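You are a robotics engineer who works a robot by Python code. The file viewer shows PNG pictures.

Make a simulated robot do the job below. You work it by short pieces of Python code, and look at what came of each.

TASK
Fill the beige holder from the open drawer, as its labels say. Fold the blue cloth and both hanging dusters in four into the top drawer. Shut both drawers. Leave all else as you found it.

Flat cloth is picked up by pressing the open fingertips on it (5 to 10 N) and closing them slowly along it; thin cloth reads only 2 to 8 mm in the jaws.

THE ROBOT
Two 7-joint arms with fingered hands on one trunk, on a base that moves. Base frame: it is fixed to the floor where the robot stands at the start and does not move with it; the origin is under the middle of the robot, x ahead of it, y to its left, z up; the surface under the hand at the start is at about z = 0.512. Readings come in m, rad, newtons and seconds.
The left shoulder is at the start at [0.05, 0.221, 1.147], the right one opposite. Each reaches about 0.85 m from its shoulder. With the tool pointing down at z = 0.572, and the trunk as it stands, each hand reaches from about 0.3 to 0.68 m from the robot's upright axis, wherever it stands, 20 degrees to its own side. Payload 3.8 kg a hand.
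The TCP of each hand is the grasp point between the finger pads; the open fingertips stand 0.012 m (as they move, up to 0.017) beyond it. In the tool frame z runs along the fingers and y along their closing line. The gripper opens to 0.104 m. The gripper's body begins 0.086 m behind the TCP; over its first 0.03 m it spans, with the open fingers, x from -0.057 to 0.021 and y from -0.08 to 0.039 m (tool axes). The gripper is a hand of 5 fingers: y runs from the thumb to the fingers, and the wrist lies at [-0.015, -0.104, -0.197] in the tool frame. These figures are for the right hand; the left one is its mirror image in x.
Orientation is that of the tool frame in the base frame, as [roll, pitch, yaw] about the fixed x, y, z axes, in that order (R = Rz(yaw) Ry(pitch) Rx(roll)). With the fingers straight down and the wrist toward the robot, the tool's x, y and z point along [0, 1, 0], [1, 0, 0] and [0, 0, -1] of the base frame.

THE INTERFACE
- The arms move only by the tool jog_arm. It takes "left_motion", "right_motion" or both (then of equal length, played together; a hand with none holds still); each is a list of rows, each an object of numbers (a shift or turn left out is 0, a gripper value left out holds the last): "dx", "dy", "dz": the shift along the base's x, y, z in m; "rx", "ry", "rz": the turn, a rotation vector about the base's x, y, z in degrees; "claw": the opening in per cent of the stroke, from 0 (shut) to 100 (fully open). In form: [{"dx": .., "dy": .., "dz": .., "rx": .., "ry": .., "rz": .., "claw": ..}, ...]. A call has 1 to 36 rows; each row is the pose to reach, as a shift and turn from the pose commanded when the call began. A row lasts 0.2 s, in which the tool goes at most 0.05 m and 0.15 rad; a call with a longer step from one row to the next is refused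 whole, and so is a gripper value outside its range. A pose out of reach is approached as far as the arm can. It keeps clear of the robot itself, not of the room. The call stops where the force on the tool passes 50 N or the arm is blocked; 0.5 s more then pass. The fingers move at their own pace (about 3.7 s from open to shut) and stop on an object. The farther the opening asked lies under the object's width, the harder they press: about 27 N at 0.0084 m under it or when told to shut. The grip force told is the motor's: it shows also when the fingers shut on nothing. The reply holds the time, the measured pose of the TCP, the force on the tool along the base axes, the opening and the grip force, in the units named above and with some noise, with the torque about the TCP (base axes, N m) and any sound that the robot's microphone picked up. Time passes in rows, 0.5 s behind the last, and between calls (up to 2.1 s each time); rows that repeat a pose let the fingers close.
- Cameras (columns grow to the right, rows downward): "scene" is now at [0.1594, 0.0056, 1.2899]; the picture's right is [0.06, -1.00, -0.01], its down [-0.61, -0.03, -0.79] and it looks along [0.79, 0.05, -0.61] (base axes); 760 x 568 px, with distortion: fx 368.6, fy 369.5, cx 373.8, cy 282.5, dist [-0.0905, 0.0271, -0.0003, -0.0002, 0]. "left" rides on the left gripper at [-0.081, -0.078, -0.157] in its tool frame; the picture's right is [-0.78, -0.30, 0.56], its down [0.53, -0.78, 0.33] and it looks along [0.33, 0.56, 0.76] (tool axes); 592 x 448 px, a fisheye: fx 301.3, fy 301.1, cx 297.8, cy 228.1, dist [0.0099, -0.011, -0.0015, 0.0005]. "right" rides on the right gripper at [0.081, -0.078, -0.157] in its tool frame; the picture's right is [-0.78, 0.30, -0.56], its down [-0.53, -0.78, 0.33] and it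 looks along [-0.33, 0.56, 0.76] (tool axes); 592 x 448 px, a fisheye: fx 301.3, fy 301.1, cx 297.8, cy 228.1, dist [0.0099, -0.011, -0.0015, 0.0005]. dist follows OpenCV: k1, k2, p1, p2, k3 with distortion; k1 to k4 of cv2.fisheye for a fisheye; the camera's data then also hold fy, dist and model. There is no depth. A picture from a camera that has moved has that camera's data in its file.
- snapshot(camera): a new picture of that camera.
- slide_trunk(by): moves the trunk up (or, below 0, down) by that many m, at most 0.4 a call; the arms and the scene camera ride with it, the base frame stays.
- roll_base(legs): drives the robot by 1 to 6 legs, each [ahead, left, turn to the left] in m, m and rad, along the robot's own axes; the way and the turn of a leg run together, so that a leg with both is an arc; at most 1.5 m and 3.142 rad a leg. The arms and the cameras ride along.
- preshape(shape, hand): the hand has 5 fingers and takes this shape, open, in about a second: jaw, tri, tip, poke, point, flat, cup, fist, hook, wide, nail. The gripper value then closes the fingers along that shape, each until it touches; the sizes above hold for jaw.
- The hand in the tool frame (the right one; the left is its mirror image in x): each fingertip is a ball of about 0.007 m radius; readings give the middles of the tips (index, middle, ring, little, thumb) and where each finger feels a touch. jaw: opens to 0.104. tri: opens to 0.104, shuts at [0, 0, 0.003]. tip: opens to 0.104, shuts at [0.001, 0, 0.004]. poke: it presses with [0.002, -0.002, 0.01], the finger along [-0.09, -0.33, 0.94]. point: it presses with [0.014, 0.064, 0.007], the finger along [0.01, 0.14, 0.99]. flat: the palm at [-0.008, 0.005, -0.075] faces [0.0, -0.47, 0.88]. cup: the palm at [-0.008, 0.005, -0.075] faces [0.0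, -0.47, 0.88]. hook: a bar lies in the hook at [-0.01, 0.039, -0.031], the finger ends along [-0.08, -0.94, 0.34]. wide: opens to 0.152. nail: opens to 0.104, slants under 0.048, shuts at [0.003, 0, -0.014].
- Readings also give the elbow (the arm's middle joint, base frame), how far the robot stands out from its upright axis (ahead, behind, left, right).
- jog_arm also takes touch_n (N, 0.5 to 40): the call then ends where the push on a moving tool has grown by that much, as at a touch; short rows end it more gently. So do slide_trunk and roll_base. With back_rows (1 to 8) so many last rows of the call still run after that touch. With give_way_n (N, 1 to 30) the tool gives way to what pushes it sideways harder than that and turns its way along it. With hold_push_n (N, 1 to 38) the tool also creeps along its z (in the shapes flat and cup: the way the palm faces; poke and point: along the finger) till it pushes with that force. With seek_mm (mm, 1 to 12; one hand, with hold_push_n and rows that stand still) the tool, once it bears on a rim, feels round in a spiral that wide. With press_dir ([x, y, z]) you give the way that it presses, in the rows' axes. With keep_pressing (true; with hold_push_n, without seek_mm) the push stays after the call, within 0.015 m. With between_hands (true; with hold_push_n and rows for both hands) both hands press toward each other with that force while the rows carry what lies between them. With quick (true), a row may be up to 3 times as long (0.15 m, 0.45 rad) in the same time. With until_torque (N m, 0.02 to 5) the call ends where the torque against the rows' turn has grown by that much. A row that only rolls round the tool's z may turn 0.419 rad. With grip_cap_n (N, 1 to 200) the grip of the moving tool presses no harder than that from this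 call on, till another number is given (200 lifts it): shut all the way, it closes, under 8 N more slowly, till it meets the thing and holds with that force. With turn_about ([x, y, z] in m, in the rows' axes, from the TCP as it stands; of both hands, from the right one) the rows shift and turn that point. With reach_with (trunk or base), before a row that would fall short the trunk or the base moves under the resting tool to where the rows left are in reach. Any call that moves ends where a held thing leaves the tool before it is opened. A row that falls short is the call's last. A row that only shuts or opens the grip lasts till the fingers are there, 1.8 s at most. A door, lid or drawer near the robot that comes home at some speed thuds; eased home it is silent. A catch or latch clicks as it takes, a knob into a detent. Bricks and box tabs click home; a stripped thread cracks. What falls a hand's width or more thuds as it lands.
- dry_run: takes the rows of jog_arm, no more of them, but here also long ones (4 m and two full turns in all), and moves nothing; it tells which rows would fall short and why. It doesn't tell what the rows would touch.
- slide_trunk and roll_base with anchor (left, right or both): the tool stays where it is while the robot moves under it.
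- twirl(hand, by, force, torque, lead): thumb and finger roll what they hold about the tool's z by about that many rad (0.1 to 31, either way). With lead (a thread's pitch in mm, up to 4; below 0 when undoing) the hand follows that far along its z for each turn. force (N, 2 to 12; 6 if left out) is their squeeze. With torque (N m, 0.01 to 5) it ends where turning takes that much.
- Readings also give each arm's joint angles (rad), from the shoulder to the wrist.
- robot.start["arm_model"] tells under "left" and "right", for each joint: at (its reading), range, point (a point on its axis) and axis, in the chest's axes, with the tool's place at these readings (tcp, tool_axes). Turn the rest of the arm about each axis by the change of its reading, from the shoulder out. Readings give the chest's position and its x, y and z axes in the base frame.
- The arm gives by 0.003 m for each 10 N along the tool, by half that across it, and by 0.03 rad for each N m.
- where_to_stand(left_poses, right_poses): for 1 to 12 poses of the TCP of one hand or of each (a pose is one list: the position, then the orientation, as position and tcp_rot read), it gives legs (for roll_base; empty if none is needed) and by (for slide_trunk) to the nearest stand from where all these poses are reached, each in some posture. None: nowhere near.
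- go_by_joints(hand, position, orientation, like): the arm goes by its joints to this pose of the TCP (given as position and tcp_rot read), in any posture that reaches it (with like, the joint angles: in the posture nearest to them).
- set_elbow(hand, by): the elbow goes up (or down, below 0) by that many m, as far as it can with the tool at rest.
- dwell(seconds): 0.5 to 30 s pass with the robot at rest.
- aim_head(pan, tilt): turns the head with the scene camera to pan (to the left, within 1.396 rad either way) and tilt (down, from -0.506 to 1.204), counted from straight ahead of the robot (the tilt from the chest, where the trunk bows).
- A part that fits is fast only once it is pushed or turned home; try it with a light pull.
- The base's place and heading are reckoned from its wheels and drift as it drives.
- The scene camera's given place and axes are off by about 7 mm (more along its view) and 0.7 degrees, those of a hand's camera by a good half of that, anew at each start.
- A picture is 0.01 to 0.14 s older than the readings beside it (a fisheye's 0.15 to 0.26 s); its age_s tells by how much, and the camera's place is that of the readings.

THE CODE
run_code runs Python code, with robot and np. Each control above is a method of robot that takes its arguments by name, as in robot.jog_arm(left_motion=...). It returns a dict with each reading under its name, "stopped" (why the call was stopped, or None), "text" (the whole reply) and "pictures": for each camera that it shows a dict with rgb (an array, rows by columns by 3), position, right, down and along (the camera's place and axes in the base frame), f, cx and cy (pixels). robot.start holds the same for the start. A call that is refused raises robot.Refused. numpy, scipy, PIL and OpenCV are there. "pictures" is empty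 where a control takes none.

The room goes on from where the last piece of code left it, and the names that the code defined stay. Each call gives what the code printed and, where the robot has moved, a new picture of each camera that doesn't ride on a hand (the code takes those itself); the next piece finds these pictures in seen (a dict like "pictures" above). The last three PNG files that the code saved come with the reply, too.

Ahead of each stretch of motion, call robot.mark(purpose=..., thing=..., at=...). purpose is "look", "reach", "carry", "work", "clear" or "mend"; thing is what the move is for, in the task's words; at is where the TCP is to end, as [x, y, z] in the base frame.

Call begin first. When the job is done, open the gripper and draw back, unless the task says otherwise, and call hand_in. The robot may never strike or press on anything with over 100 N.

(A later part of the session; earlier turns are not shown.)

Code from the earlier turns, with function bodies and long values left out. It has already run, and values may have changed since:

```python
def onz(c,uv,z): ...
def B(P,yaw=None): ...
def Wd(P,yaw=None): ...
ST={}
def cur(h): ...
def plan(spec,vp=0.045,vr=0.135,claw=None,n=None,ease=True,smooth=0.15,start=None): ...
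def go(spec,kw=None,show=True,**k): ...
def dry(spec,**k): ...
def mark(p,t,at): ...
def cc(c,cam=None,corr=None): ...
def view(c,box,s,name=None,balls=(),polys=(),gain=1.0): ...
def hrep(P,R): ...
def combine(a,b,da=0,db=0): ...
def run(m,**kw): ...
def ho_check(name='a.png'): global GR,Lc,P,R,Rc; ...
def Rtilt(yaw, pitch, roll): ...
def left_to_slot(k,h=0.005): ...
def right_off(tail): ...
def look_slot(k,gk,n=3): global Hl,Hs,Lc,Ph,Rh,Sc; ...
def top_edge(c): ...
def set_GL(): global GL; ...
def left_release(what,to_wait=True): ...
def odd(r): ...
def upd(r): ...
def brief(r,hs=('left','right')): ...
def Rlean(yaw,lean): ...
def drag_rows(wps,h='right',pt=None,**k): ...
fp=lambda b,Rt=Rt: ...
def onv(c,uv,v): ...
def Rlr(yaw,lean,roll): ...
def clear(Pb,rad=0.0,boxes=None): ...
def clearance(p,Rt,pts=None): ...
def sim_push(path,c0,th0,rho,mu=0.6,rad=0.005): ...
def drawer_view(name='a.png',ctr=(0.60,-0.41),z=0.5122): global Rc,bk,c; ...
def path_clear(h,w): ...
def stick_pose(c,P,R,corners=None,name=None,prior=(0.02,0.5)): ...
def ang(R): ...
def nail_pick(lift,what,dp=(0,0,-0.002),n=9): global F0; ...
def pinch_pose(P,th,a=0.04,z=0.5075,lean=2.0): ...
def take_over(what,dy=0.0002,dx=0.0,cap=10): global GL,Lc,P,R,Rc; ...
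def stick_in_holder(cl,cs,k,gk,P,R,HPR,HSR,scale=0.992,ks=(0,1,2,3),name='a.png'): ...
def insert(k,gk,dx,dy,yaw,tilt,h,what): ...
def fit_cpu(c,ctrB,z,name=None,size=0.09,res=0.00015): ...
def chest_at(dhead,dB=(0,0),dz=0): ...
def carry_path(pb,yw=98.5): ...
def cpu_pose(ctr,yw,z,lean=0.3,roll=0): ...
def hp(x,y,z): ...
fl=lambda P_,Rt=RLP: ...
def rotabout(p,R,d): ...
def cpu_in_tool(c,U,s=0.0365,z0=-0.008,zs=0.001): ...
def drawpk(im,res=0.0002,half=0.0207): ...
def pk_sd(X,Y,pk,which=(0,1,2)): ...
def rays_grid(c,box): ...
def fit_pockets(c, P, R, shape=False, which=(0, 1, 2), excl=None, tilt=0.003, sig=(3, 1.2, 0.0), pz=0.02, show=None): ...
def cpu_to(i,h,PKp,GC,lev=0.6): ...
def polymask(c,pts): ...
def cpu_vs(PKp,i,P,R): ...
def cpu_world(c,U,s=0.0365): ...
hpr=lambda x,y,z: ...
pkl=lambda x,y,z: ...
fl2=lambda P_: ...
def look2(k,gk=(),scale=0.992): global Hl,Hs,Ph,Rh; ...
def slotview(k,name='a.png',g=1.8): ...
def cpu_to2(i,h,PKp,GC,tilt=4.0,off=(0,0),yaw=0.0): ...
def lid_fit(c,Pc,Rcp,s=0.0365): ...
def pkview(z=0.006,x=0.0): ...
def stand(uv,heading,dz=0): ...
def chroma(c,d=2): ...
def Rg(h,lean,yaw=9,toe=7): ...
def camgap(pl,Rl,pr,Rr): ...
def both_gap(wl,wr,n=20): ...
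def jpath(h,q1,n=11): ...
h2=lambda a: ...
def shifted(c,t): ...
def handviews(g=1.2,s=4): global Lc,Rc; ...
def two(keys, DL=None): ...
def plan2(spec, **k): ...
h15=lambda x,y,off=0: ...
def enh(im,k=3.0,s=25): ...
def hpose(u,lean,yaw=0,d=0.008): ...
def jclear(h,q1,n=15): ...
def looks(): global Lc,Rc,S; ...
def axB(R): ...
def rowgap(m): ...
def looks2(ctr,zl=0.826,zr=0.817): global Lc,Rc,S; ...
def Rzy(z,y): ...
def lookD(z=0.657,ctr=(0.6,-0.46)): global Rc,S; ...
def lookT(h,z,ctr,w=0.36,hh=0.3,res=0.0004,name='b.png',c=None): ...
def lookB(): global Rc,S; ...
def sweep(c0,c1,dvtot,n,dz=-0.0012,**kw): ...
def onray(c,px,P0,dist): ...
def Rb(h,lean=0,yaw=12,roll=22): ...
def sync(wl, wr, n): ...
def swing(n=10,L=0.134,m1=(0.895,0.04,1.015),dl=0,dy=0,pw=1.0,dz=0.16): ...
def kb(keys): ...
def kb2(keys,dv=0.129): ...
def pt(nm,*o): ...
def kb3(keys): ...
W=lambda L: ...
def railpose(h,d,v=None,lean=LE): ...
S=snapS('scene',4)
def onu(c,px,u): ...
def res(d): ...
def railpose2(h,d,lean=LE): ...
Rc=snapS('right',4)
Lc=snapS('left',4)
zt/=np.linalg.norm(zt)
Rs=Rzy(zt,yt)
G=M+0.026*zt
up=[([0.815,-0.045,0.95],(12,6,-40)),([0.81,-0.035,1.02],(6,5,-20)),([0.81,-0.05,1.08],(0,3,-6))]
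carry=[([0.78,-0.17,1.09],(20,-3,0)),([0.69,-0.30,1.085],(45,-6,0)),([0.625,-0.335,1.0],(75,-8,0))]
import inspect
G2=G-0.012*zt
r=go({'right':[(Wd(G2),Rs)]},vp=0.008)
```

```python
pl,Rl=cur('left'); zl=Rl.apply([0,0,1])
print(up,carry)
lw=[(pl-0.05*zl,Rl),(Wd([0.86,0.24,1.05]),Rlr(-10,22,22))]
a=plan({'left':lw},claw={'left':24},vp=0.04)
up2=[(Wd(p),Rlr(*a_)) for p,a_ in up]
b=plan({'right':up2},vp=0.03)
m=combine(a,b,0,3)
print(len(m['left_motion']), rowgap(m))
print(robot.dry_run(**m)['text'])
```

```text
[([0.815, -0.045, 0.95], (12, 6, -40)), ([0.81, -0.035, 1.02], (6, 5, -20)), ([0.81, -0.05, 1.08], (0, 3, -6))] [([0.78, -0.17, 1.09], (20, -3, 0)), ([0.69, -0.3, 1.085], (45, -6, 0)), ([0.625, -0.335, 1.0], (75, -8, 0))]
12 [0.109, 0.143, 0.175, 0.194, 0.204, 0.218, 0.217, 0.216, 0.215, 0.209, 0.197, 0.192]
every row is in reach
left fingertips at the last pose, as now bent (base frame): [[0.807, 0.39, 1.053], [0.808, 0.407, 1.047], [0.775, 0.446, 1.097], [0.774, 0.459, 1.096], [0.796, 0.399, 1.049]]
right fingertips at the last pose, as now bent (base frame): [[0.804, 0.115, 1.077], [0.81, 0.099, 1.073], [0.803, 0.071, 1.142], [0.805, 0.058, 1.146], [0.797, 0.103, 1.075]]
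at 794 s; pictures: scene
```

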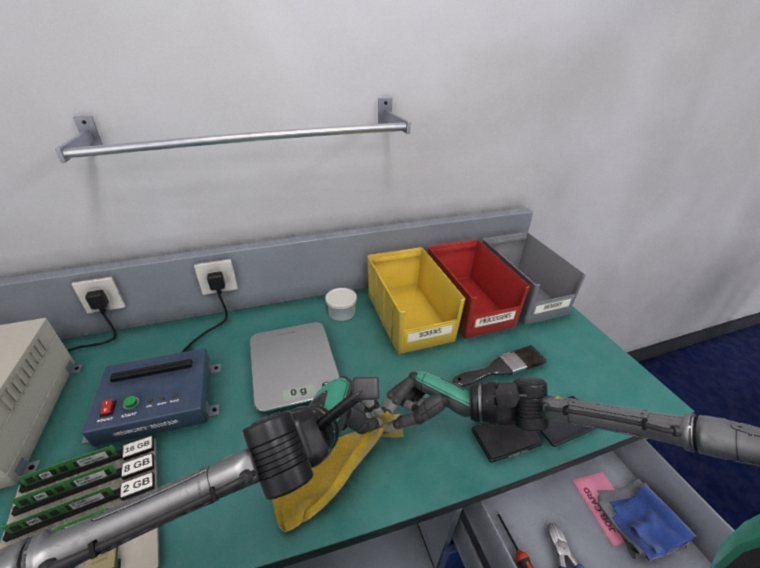

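```python
mark('clear','yellow duster',Wd([0.86,0.24,1.05]))
r=run({'left_motion':[{'claw':24}]})
mark('carry','yellow duster',Wd([0.81,-0.05,1.08]))
r=run(m)
looks2(None)
```

```text
t 795.7 stopped: None
  left B [ 0.8116 -0.0444  0.9358] F [-0.1, -0.4, -0.3] [0.0, -1.0, -1.08] w 0.027 gf 0.1 elb [0.62 0.41 1.09] q [ 0.89  0.44 -1.42  1.86  0.26 -0.94  1.81] touch None
t 800.2 stopped: None
  left B [0.86   0.2406 1.0505] F [0.0, -0.3, -0.3]  w 0.0272 gf 0.1 elb [0.49 0.59 1.23] q [ 1.11  1.35 -1.36  2.23  0.55 -0.48  1.29] touch None
  right B [ 0.8092 -0.0511  1.0806] F [-0.3, -0.2, 0.0]  w 0.0 gf 16.1 elb [ 0.56 -0.38  1.31] q [ 1.89  1.12 -1.87  2.36  0.95 -1.18  1.43] touch None
at 802 s; pictures: scene, a.png
```

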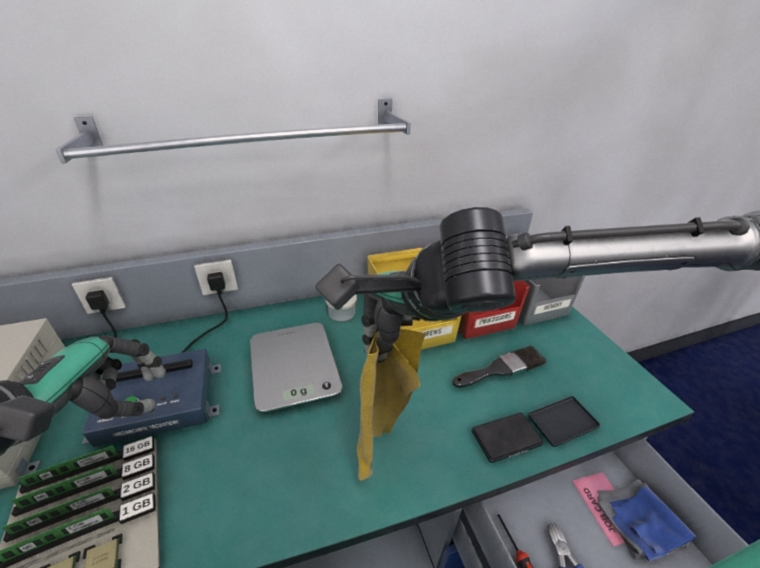

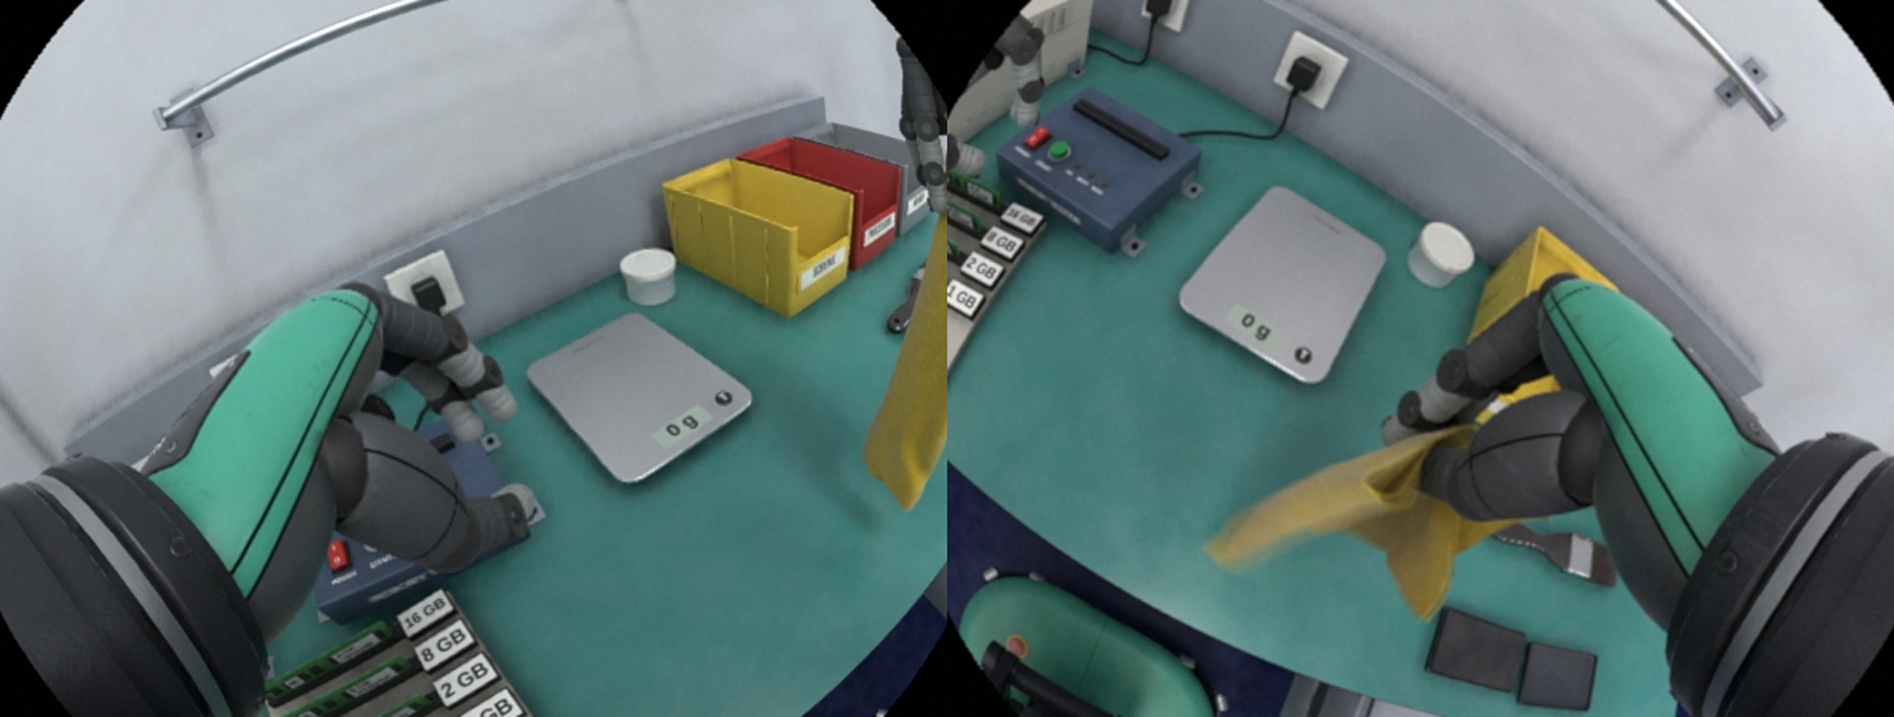

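```python
looks2(None)
view(S,(320,300,460,500),5,'b.png',gain=1.2)
view(Rc,(140,220,400,420),4,'c.png',gain=1.2)
```

```text
at 802 s; pictures: a.png, b.png, c.png
```

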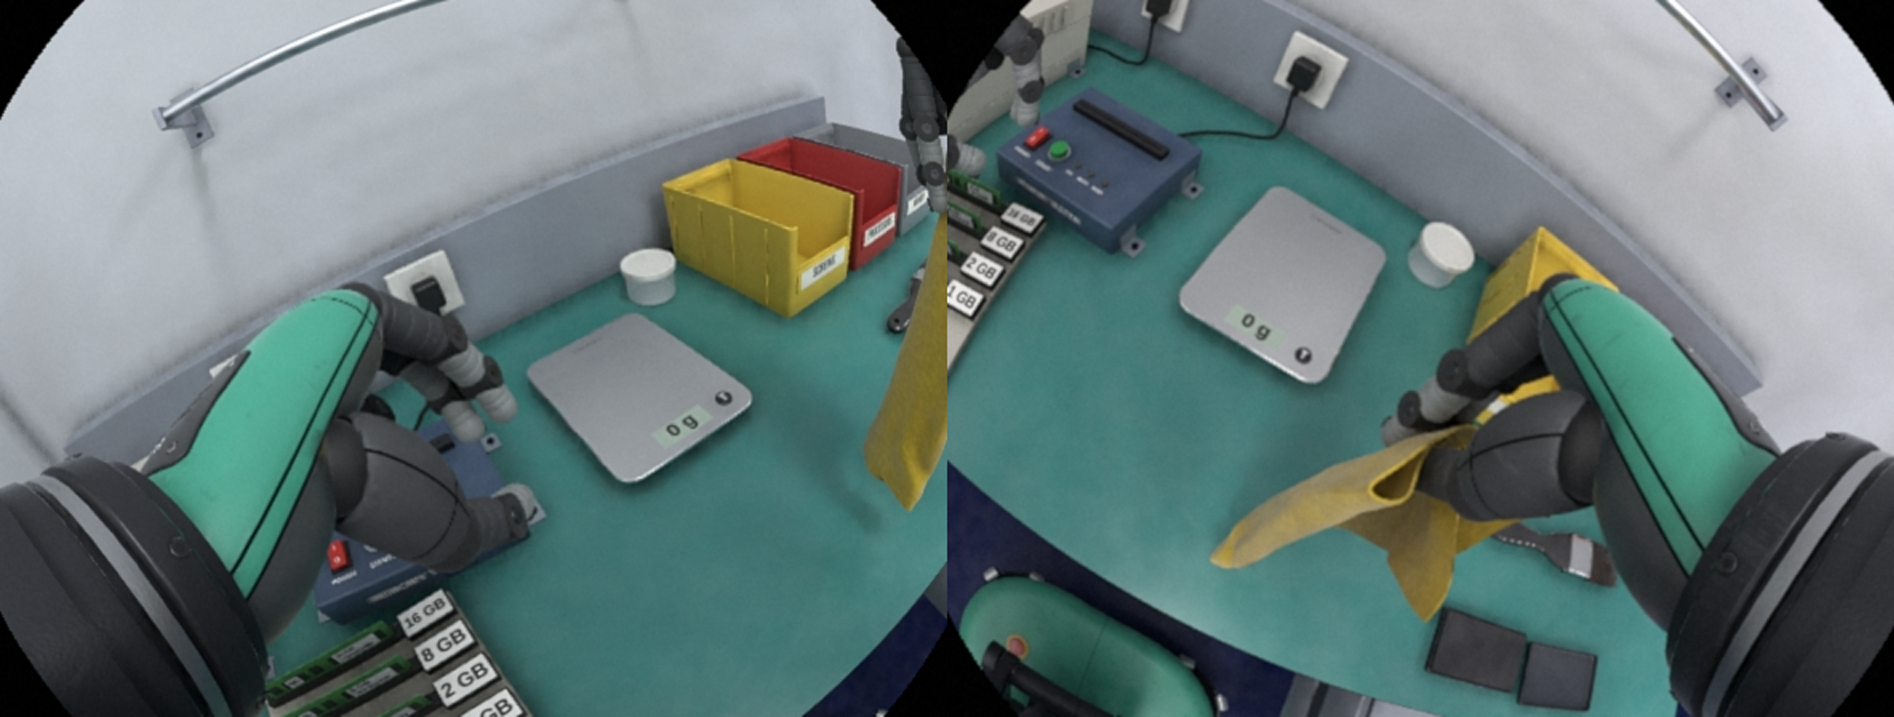

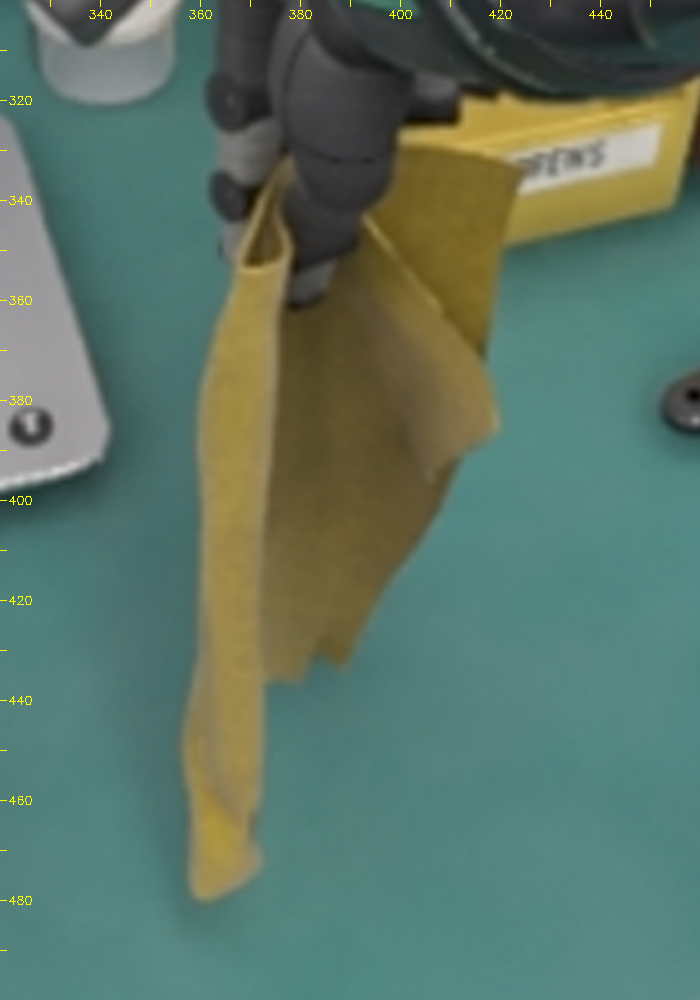

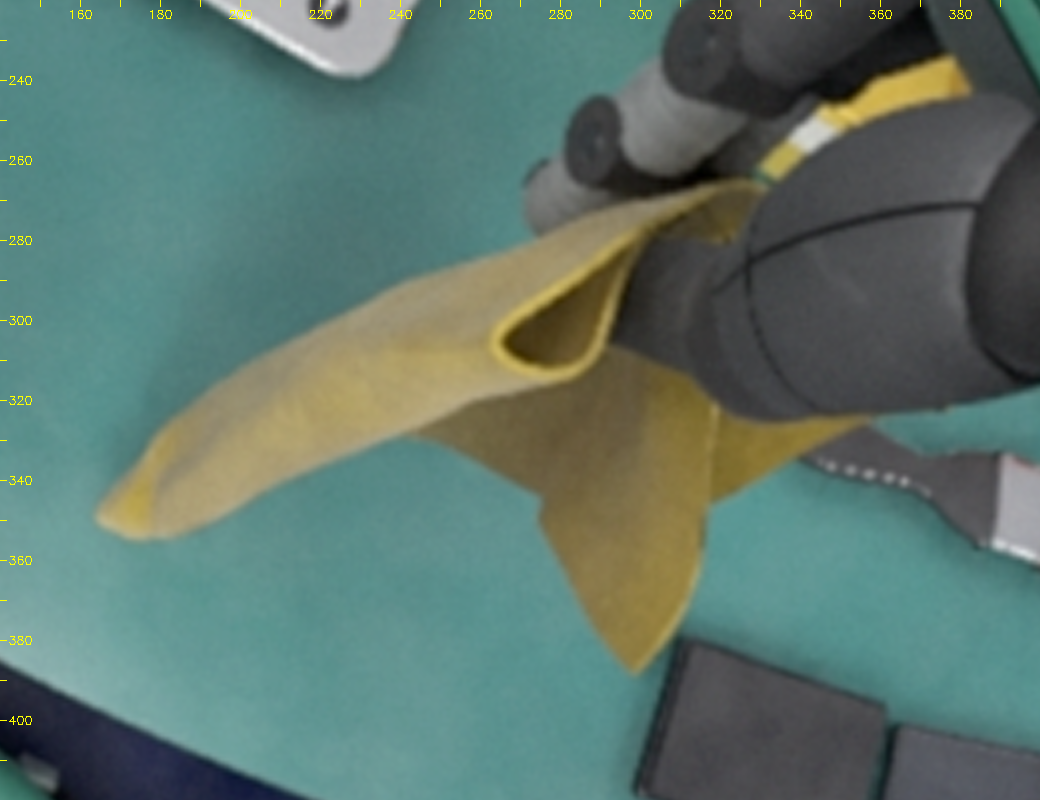

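```python
view(Lc,(500,100,592,340),5,'a.png',gain=1.3)
P_fb=pt('fold bottom',(S,(361,479.5)),(Rc,(164,349)))
P_fb2=pt('fold bottom L',(S,(361,479.5)),(Lc,(567.5,317.5)))
P_ft=pt('fold top',(S,(372,353)),(Rc,(270,311)))
P_c1=pt('thumb-side corner',(S,(419.5,386)),(Rc,(299,388)))
P_c2=pt('finger-side corner',(S,(424.5,333.5)),(Rc,(376,322)))
P_b1=pt('bottom free 1',(S,(388,434)),(Lc,(540.6,289)))
P_b2=pt('bottom free 2',(S,(380,436)),(Lc,(543,296)))
print(B(cur('right')[0]),axB(cur('right')[1]))
```

```text
fold bottom [ 0.7595 -0.0063  0.8625] [0.0008, 0.0008]
fold bottom L [ 0.7579 -0.0074  0.8726] [0.0032, 0.0032]
fold top [ 0.7698 -0.0263  1.1205] [0.0006, 0.0006]
thumb-side corner [ 0.7502 -0.0798  1.0679] [0.0003, 0.0003]
finger-side corner [ 0.8014 -0.1045  1.1003] [0.0003, 0.0003]
bottom free 1 [ 0.8423 -0.0789  0.8094] [0.0097, 0.0097]
bottom free 2 [ 0.8284 -0.058   0.8284] [0.0126, 0.0126]
[ 0.8092 -0.0511  1.0806] [[-0.01  0.99  0.1 ]
 [ 1.    0.    0.05]
 [ 0.05  0.1  -0.99]]
at 802 s; pictures: a.png
```

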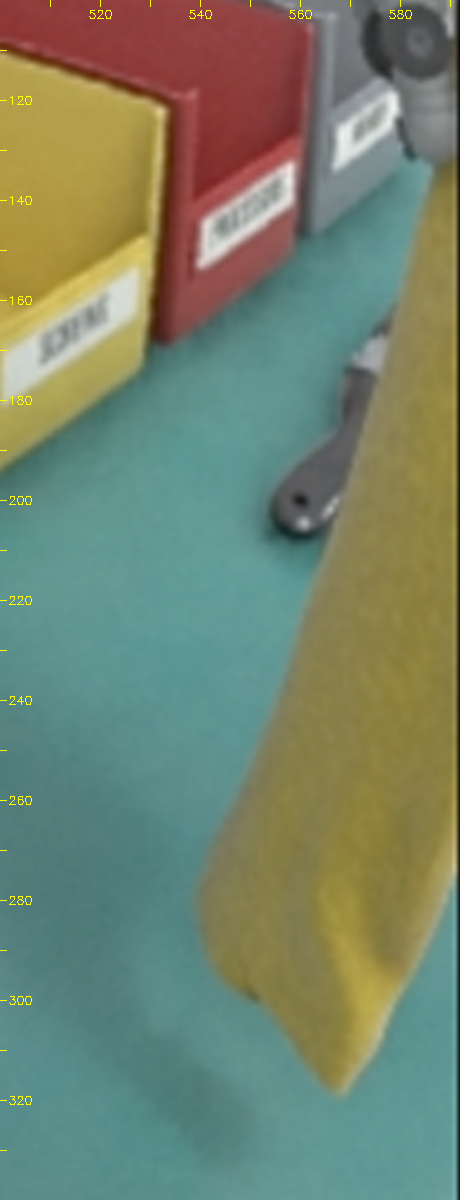

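```python
carry2=[([0.78,-0.17,1.09],(18,-3,0)),([0.69,-0.30,1.085],(40,-6,0)),([0.625,-0.335,1.0],(66,-8,0))]
d=dry({'right':W(carry2)},vp=0.03)
if d['text'].startswith('every row'):
    mark('carry','yellow duster',Wd(carry2[-1][0]))
    r=go({'right':W(carry2)},vp=0.03)
    r=upd(robot.dwell(seconds=0.8))
    looks2(None)
```

```text
15 rows: every row is in reach
right fingertips at the last pose, as now bent (base frame): [[0.667, -0.206, 0.995], [0.684, -0.209, 0.993], [0.703, -0.211, 1.065], [0.715, -0.214, 1.07], [0.674, -0.218, 0.996]]
t 805.8 stopped: None
  right B [ 0.6256 -0.3349  0.9991] F [-0.3, -0.4, -0.6]  w 0.0 gf 16.2 elb [ 0.28 -0.39  1.22] q [ 1.94  2.16 -1.97  2.15  1.82 -1.36 -1.17] touch None
at 807 s; pictures: scene, a.png
```

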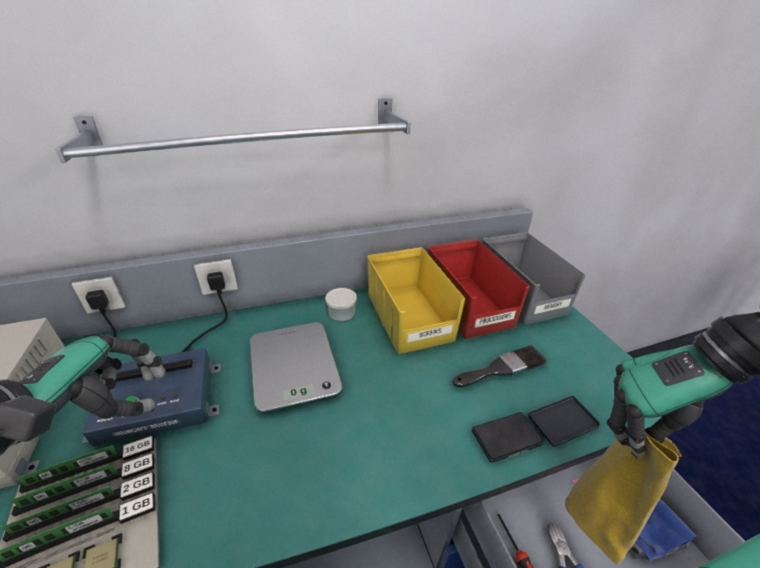

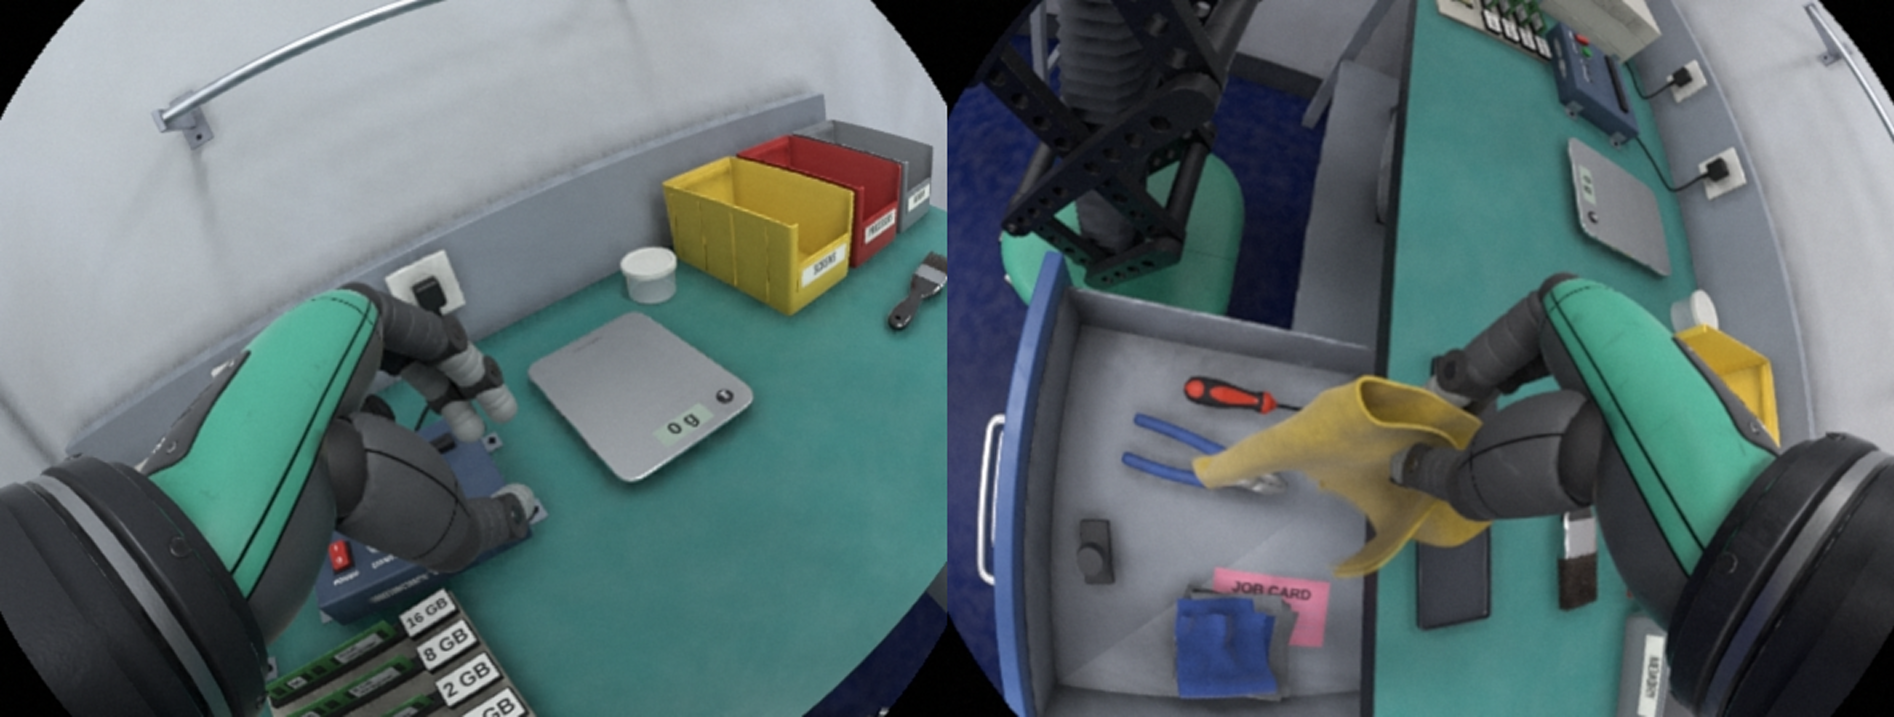

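```python
looks2(None)
view(S,(540,400,720,568),5,'a.png',gain=1.3)
view(Rc,(130,210,380,400),4,'b.png',gain=1.2)
c_=lookT('right',0.657,(0.6,-0.41),w=0.42,hh=0.36,res=0.0005,name='c.png',c=Rc)
```

```text
at 807 s; pictures: a.png, b.png, c.png
```

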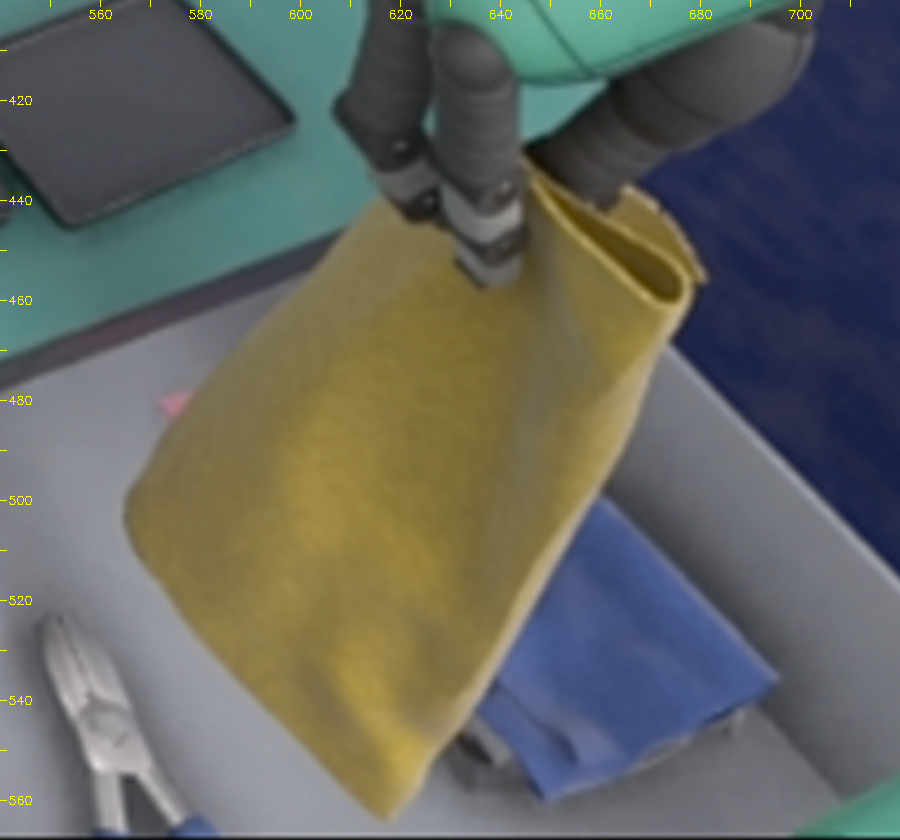

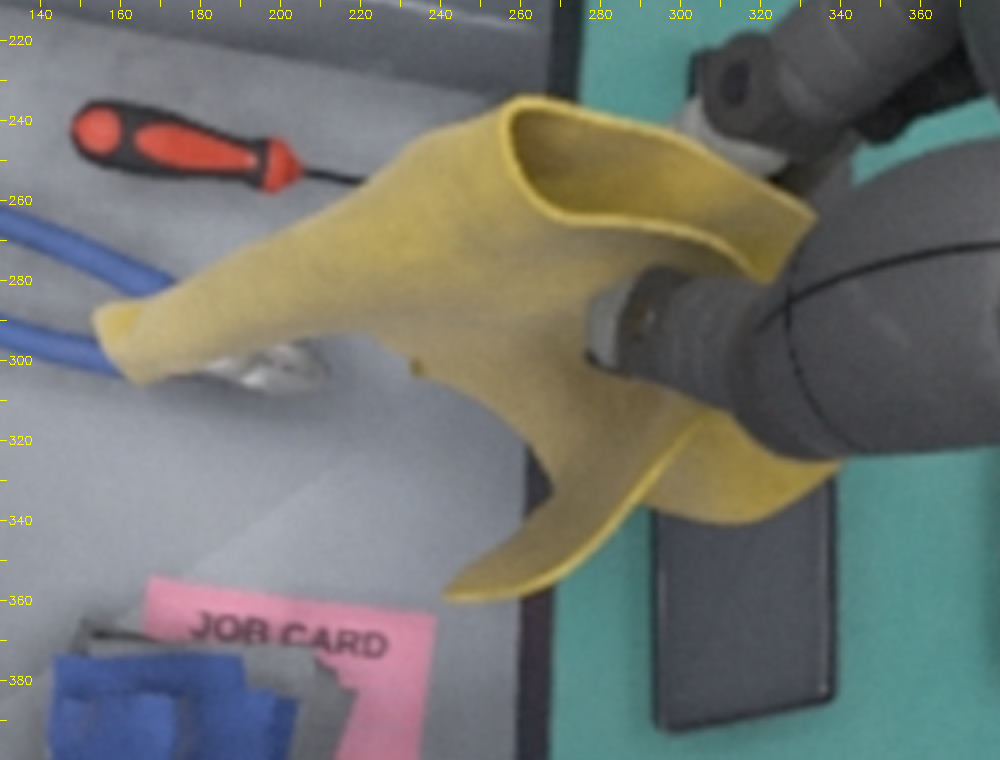

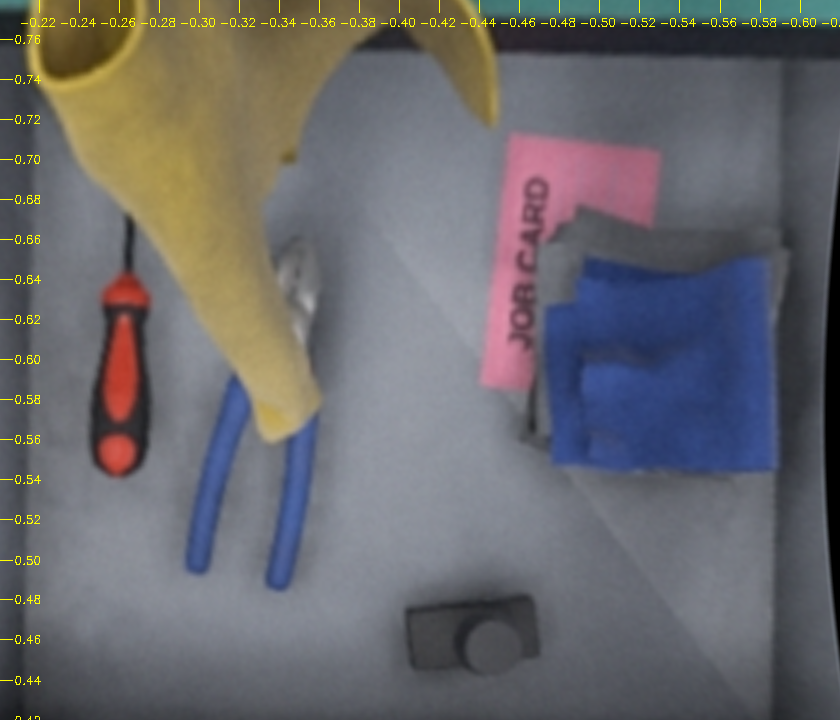

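```python
P_fb=pt('fold bottom',(S,(617.5,563.5)),(Rc,(154,289)))
P_fb=pt('fold bottom b',(S,(617.5,563.5)),(Rc,(160,298)))
P_b1=pt('bottom free',(S,(565,504)),(Rc,(234,302)))
P_ft=pt('fold top',(S,(675,460)),(Rc,(259,250)))
P_c1=pt('thumb corner',(S,(681,456)),(Rc,(241,359)))
print(B(cur('right')[0]),axB(cur('right')[1]))
print(B(cc(S)['position']),B(cc(Rc)['position']))
for z in (0.77,0.78,0.79,0.80,0.82): print(z,B(onz(S,(565,504),z)) ,B(onz(Rc,(234,302),z)),B(onz(S,(617.5,563.5),z)),B(onz(Rc,(156,293),z)))
```

```text
fold bottom [ 0.553  -0.3377  0.7999] [0.001, 0.001]
fold bottom b [ 0.5584 -0.3474  0.7848] [0.0029, 0.0029]
bottom free [ 0.6615 -0.3435  0.7636] [0.0039, 0.0039]
fold top [ 0.5851 -0.3246  1.0387] [0.0011, 0.0011]
thumb corner [ 0.5968 -0.3839  0.9918] [0.0023, 0.0023]
[ 0.6258 -0.3348  0.9996] [[-0.91  0.41  0.  ]
 [ 0.4   0.9  -0.14]
 [-0.06 -0.13 -0.99]]
[0.4927 0.0596 1.419 ] [ 0.5299 -0.3546  1.1656]
0.77 [ 0.6559 -0.3383  0.77  ] [ 0.6633 -0.3441  0.77  ] [ 0.5569 -0.3568  0.77  ] [ 0.5568 -0.3414  0.77  ]
0.78 [ 0.6534 -0.3322  0.78  ] [ 0.66   -0.3443  0.78  ] [ 0.5559 -0.3504  0.78  ] [ 0.5562 -0.3416  0.78  ]
0.79 [ 0.6509 -0.3261  0.79  ] [ 0.6566 -0.3445  0.79  ] [ 0.5549 -0.344   0.79  ] [ 0.5555 -0.3419  0.79  ]
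0.8 [ 0.6484 -0.32    0.8   ] [ 0.6532 -0.3447  0.8   ] [ 0.5539 -0.3376  0.8   ] [ 0.5548 -0.3422  0.8   ]
0.82 [ 0.6433 -0.3077  0.82  ] [ 0.6465 -0.3451  0.82  ] [ 0.552  -0.3248  0.82  ] [ 0.5534 -0.3427  0.82  ]
at 807 s; pictures: none, as the robot has not moved
```

```python
w1=[([0.610,-0.325,1.008],(68,-8,8))]
d=dry({'right':W(w1)},vp=0.012,vr=0.05)
if d['text'].startswith('every row'):
    mark('carry','yellow duster',Wd([0.610,-0.325,0.898]))
    r=go({'right':W(w1)},vp=0.012,vr=0.05)
    r=upd(robot.slide_trunk(by=-0.11)); brief(r)
    looks2(None)
    view(S,(540,400,760,568),5,'b.png',gain=1.3)
    view(Rc,(100,210,380,420),4,'c.png',gain=1.2)
```

```text
5 rows: every row is in reach
right fingertips at the last pose, as now bent (base frame): [[0.65, -0.201, 1.002], [0.667, -0.202, 1.002], [0.676, -0.201, 1.076], [0.687, -0.204, 1.083], [0.658, -0.212, 1.005]]
t 808.8 stopped: None
  right B [ 0.6099 -0.3251  1.0081] F [-0.6, -0.6, -0.9]  w 0.0 gf 15.9 elb [ 0.24 -0.37  1.21] q [ 1.92  2.32 -1.92  2.29  1.78 -1.32 -1.27] touch None
t 810.9 stopped: None
  left B [0.8596 0.2412 0.9423] F [0.2, -0.4, -0.4]  w 0.0272 gf 0.1 elb [0.49 0.59 1.1 ] q [ 0.6   1.37 -0.75  2.34  0.58 -0.55  1.18] touch None
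  right B [ 0.6091 -0.3246  0.8991] F [-0.6, -0.7, -0.8]  w 0.0 gf 15.7 elb [ 0.26 -0.36  1.22] q [ 1.34  2.35 -1.56  2.35  2.1  -0.97 -1.49] touch None
at 812 s; pictures: scene, a.png, b.png, c.png
```

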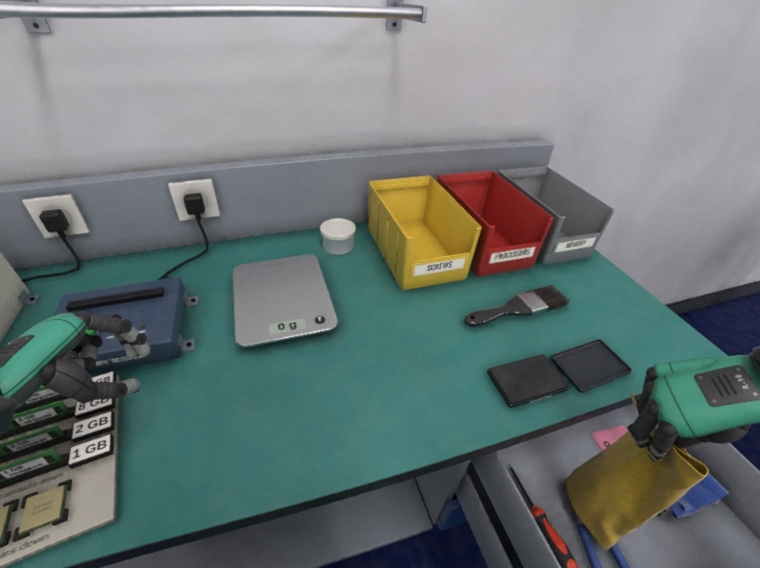

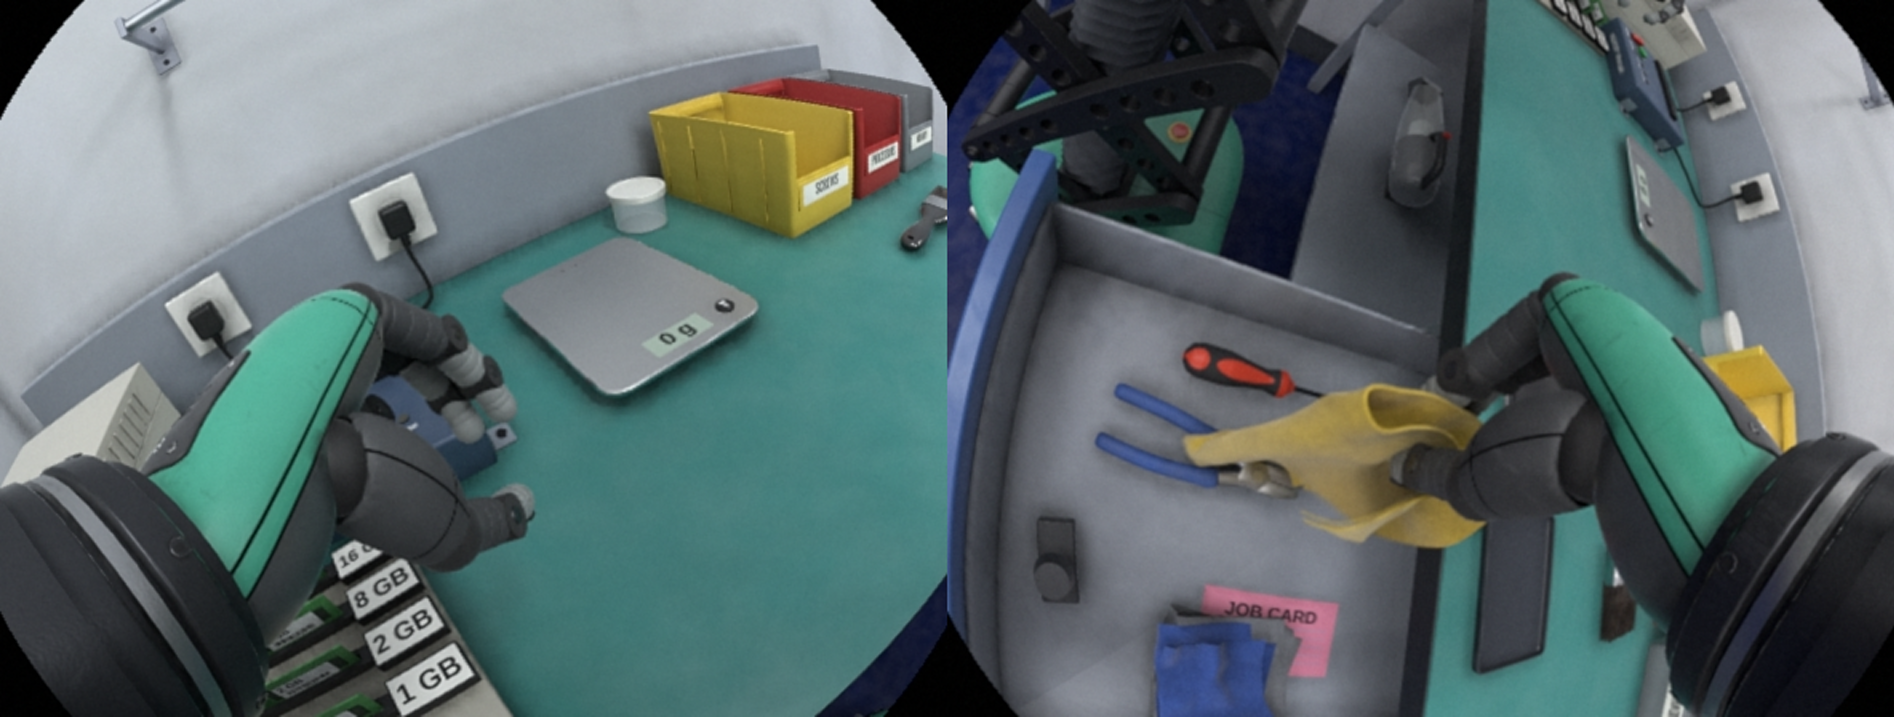

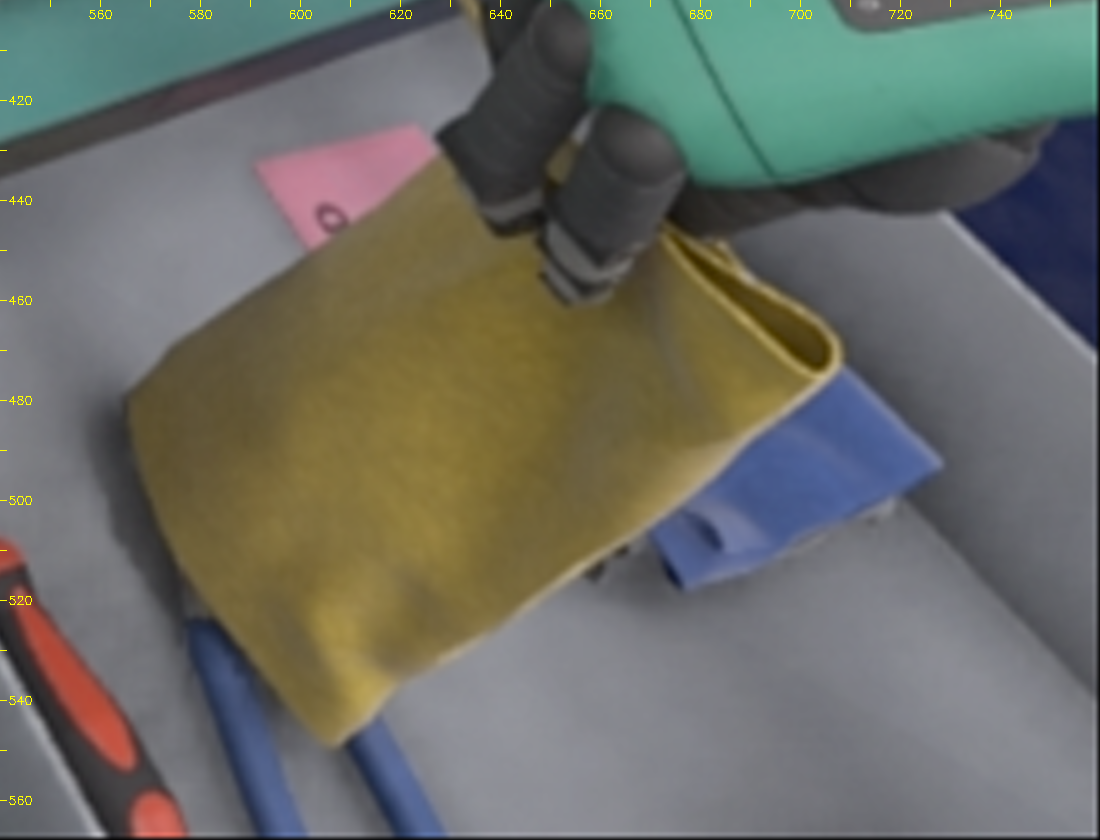

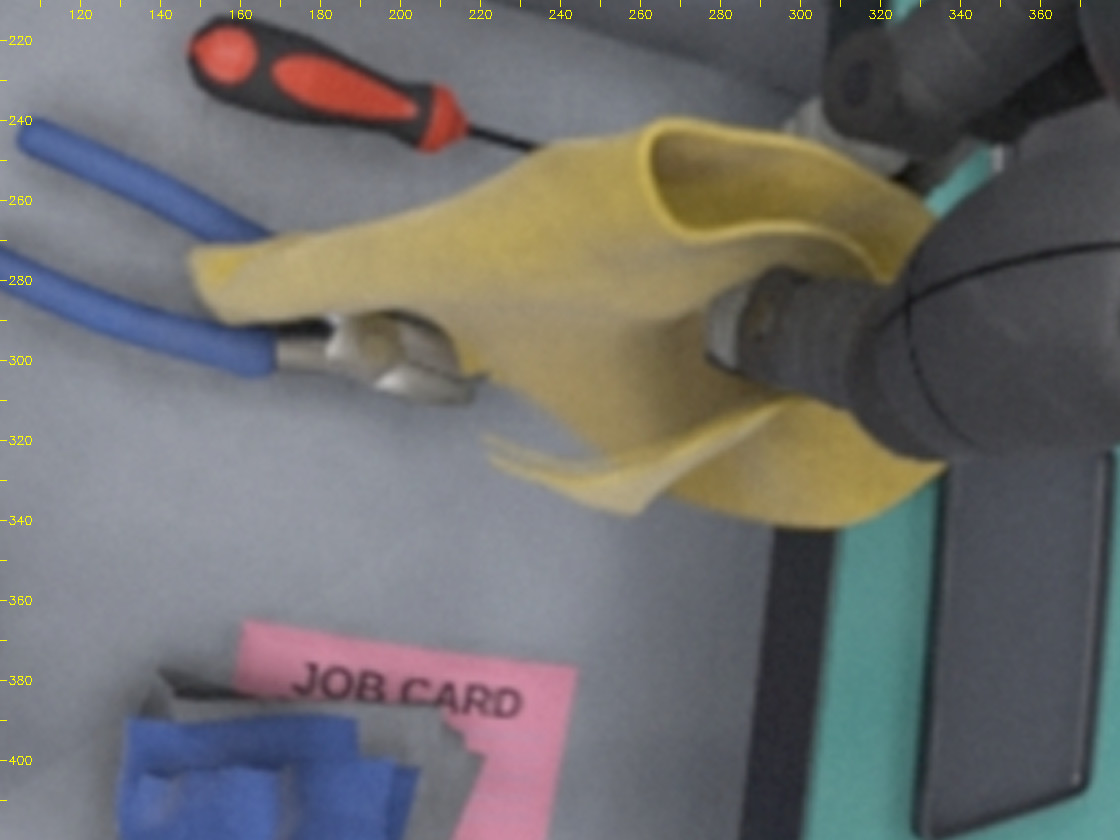

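```python
looks2(None)
view(S,(540,400,760,568),5,'b.png',gain=1.3)
view(Rc,(100,210,380,420),4,'c.png',gain=1.2)
P_fb=pt('fold bottom',(S,(606,549)),(Rc,(148,275)))
P_b1=pt('bottom free',(S,(573,470)),(Rc,(221,304)))
P_ft=pt('fold top',(S,(706,473)),(Rc,(261,250)))
lay1=[([0.610,-0.345,0.876],(70,-8,8)),([0.611,-0.388,0.835],(76,-8,7)),([0.612,-0.440,0.785],(85,-8,5))]
d=dry({'right':W(lay1)},vp=0.014)
```

```text
fold bottom [ 0.5542 -0.3257  0.6864] [0.001, 0.001]
bottom free [ 0.6593 -0.3487  0.6891] [0.0072, 0.0072]
fold top [ 0.5639 -0.3162  0.9352] [0.0026, 0.0026]
13 rows: every row is in reach
right fingertips at the last pose, as now bent (base frame): [[0.674, -0.316, 0.778], [0.691, -0.314, 0.778], [0.703, -0.309, 0.851], [0.714, -0.308, 0.857], [0.685, -0.325, 0.78]]
at 812 s; pictures: scene, a.png, b.png, c.png
```

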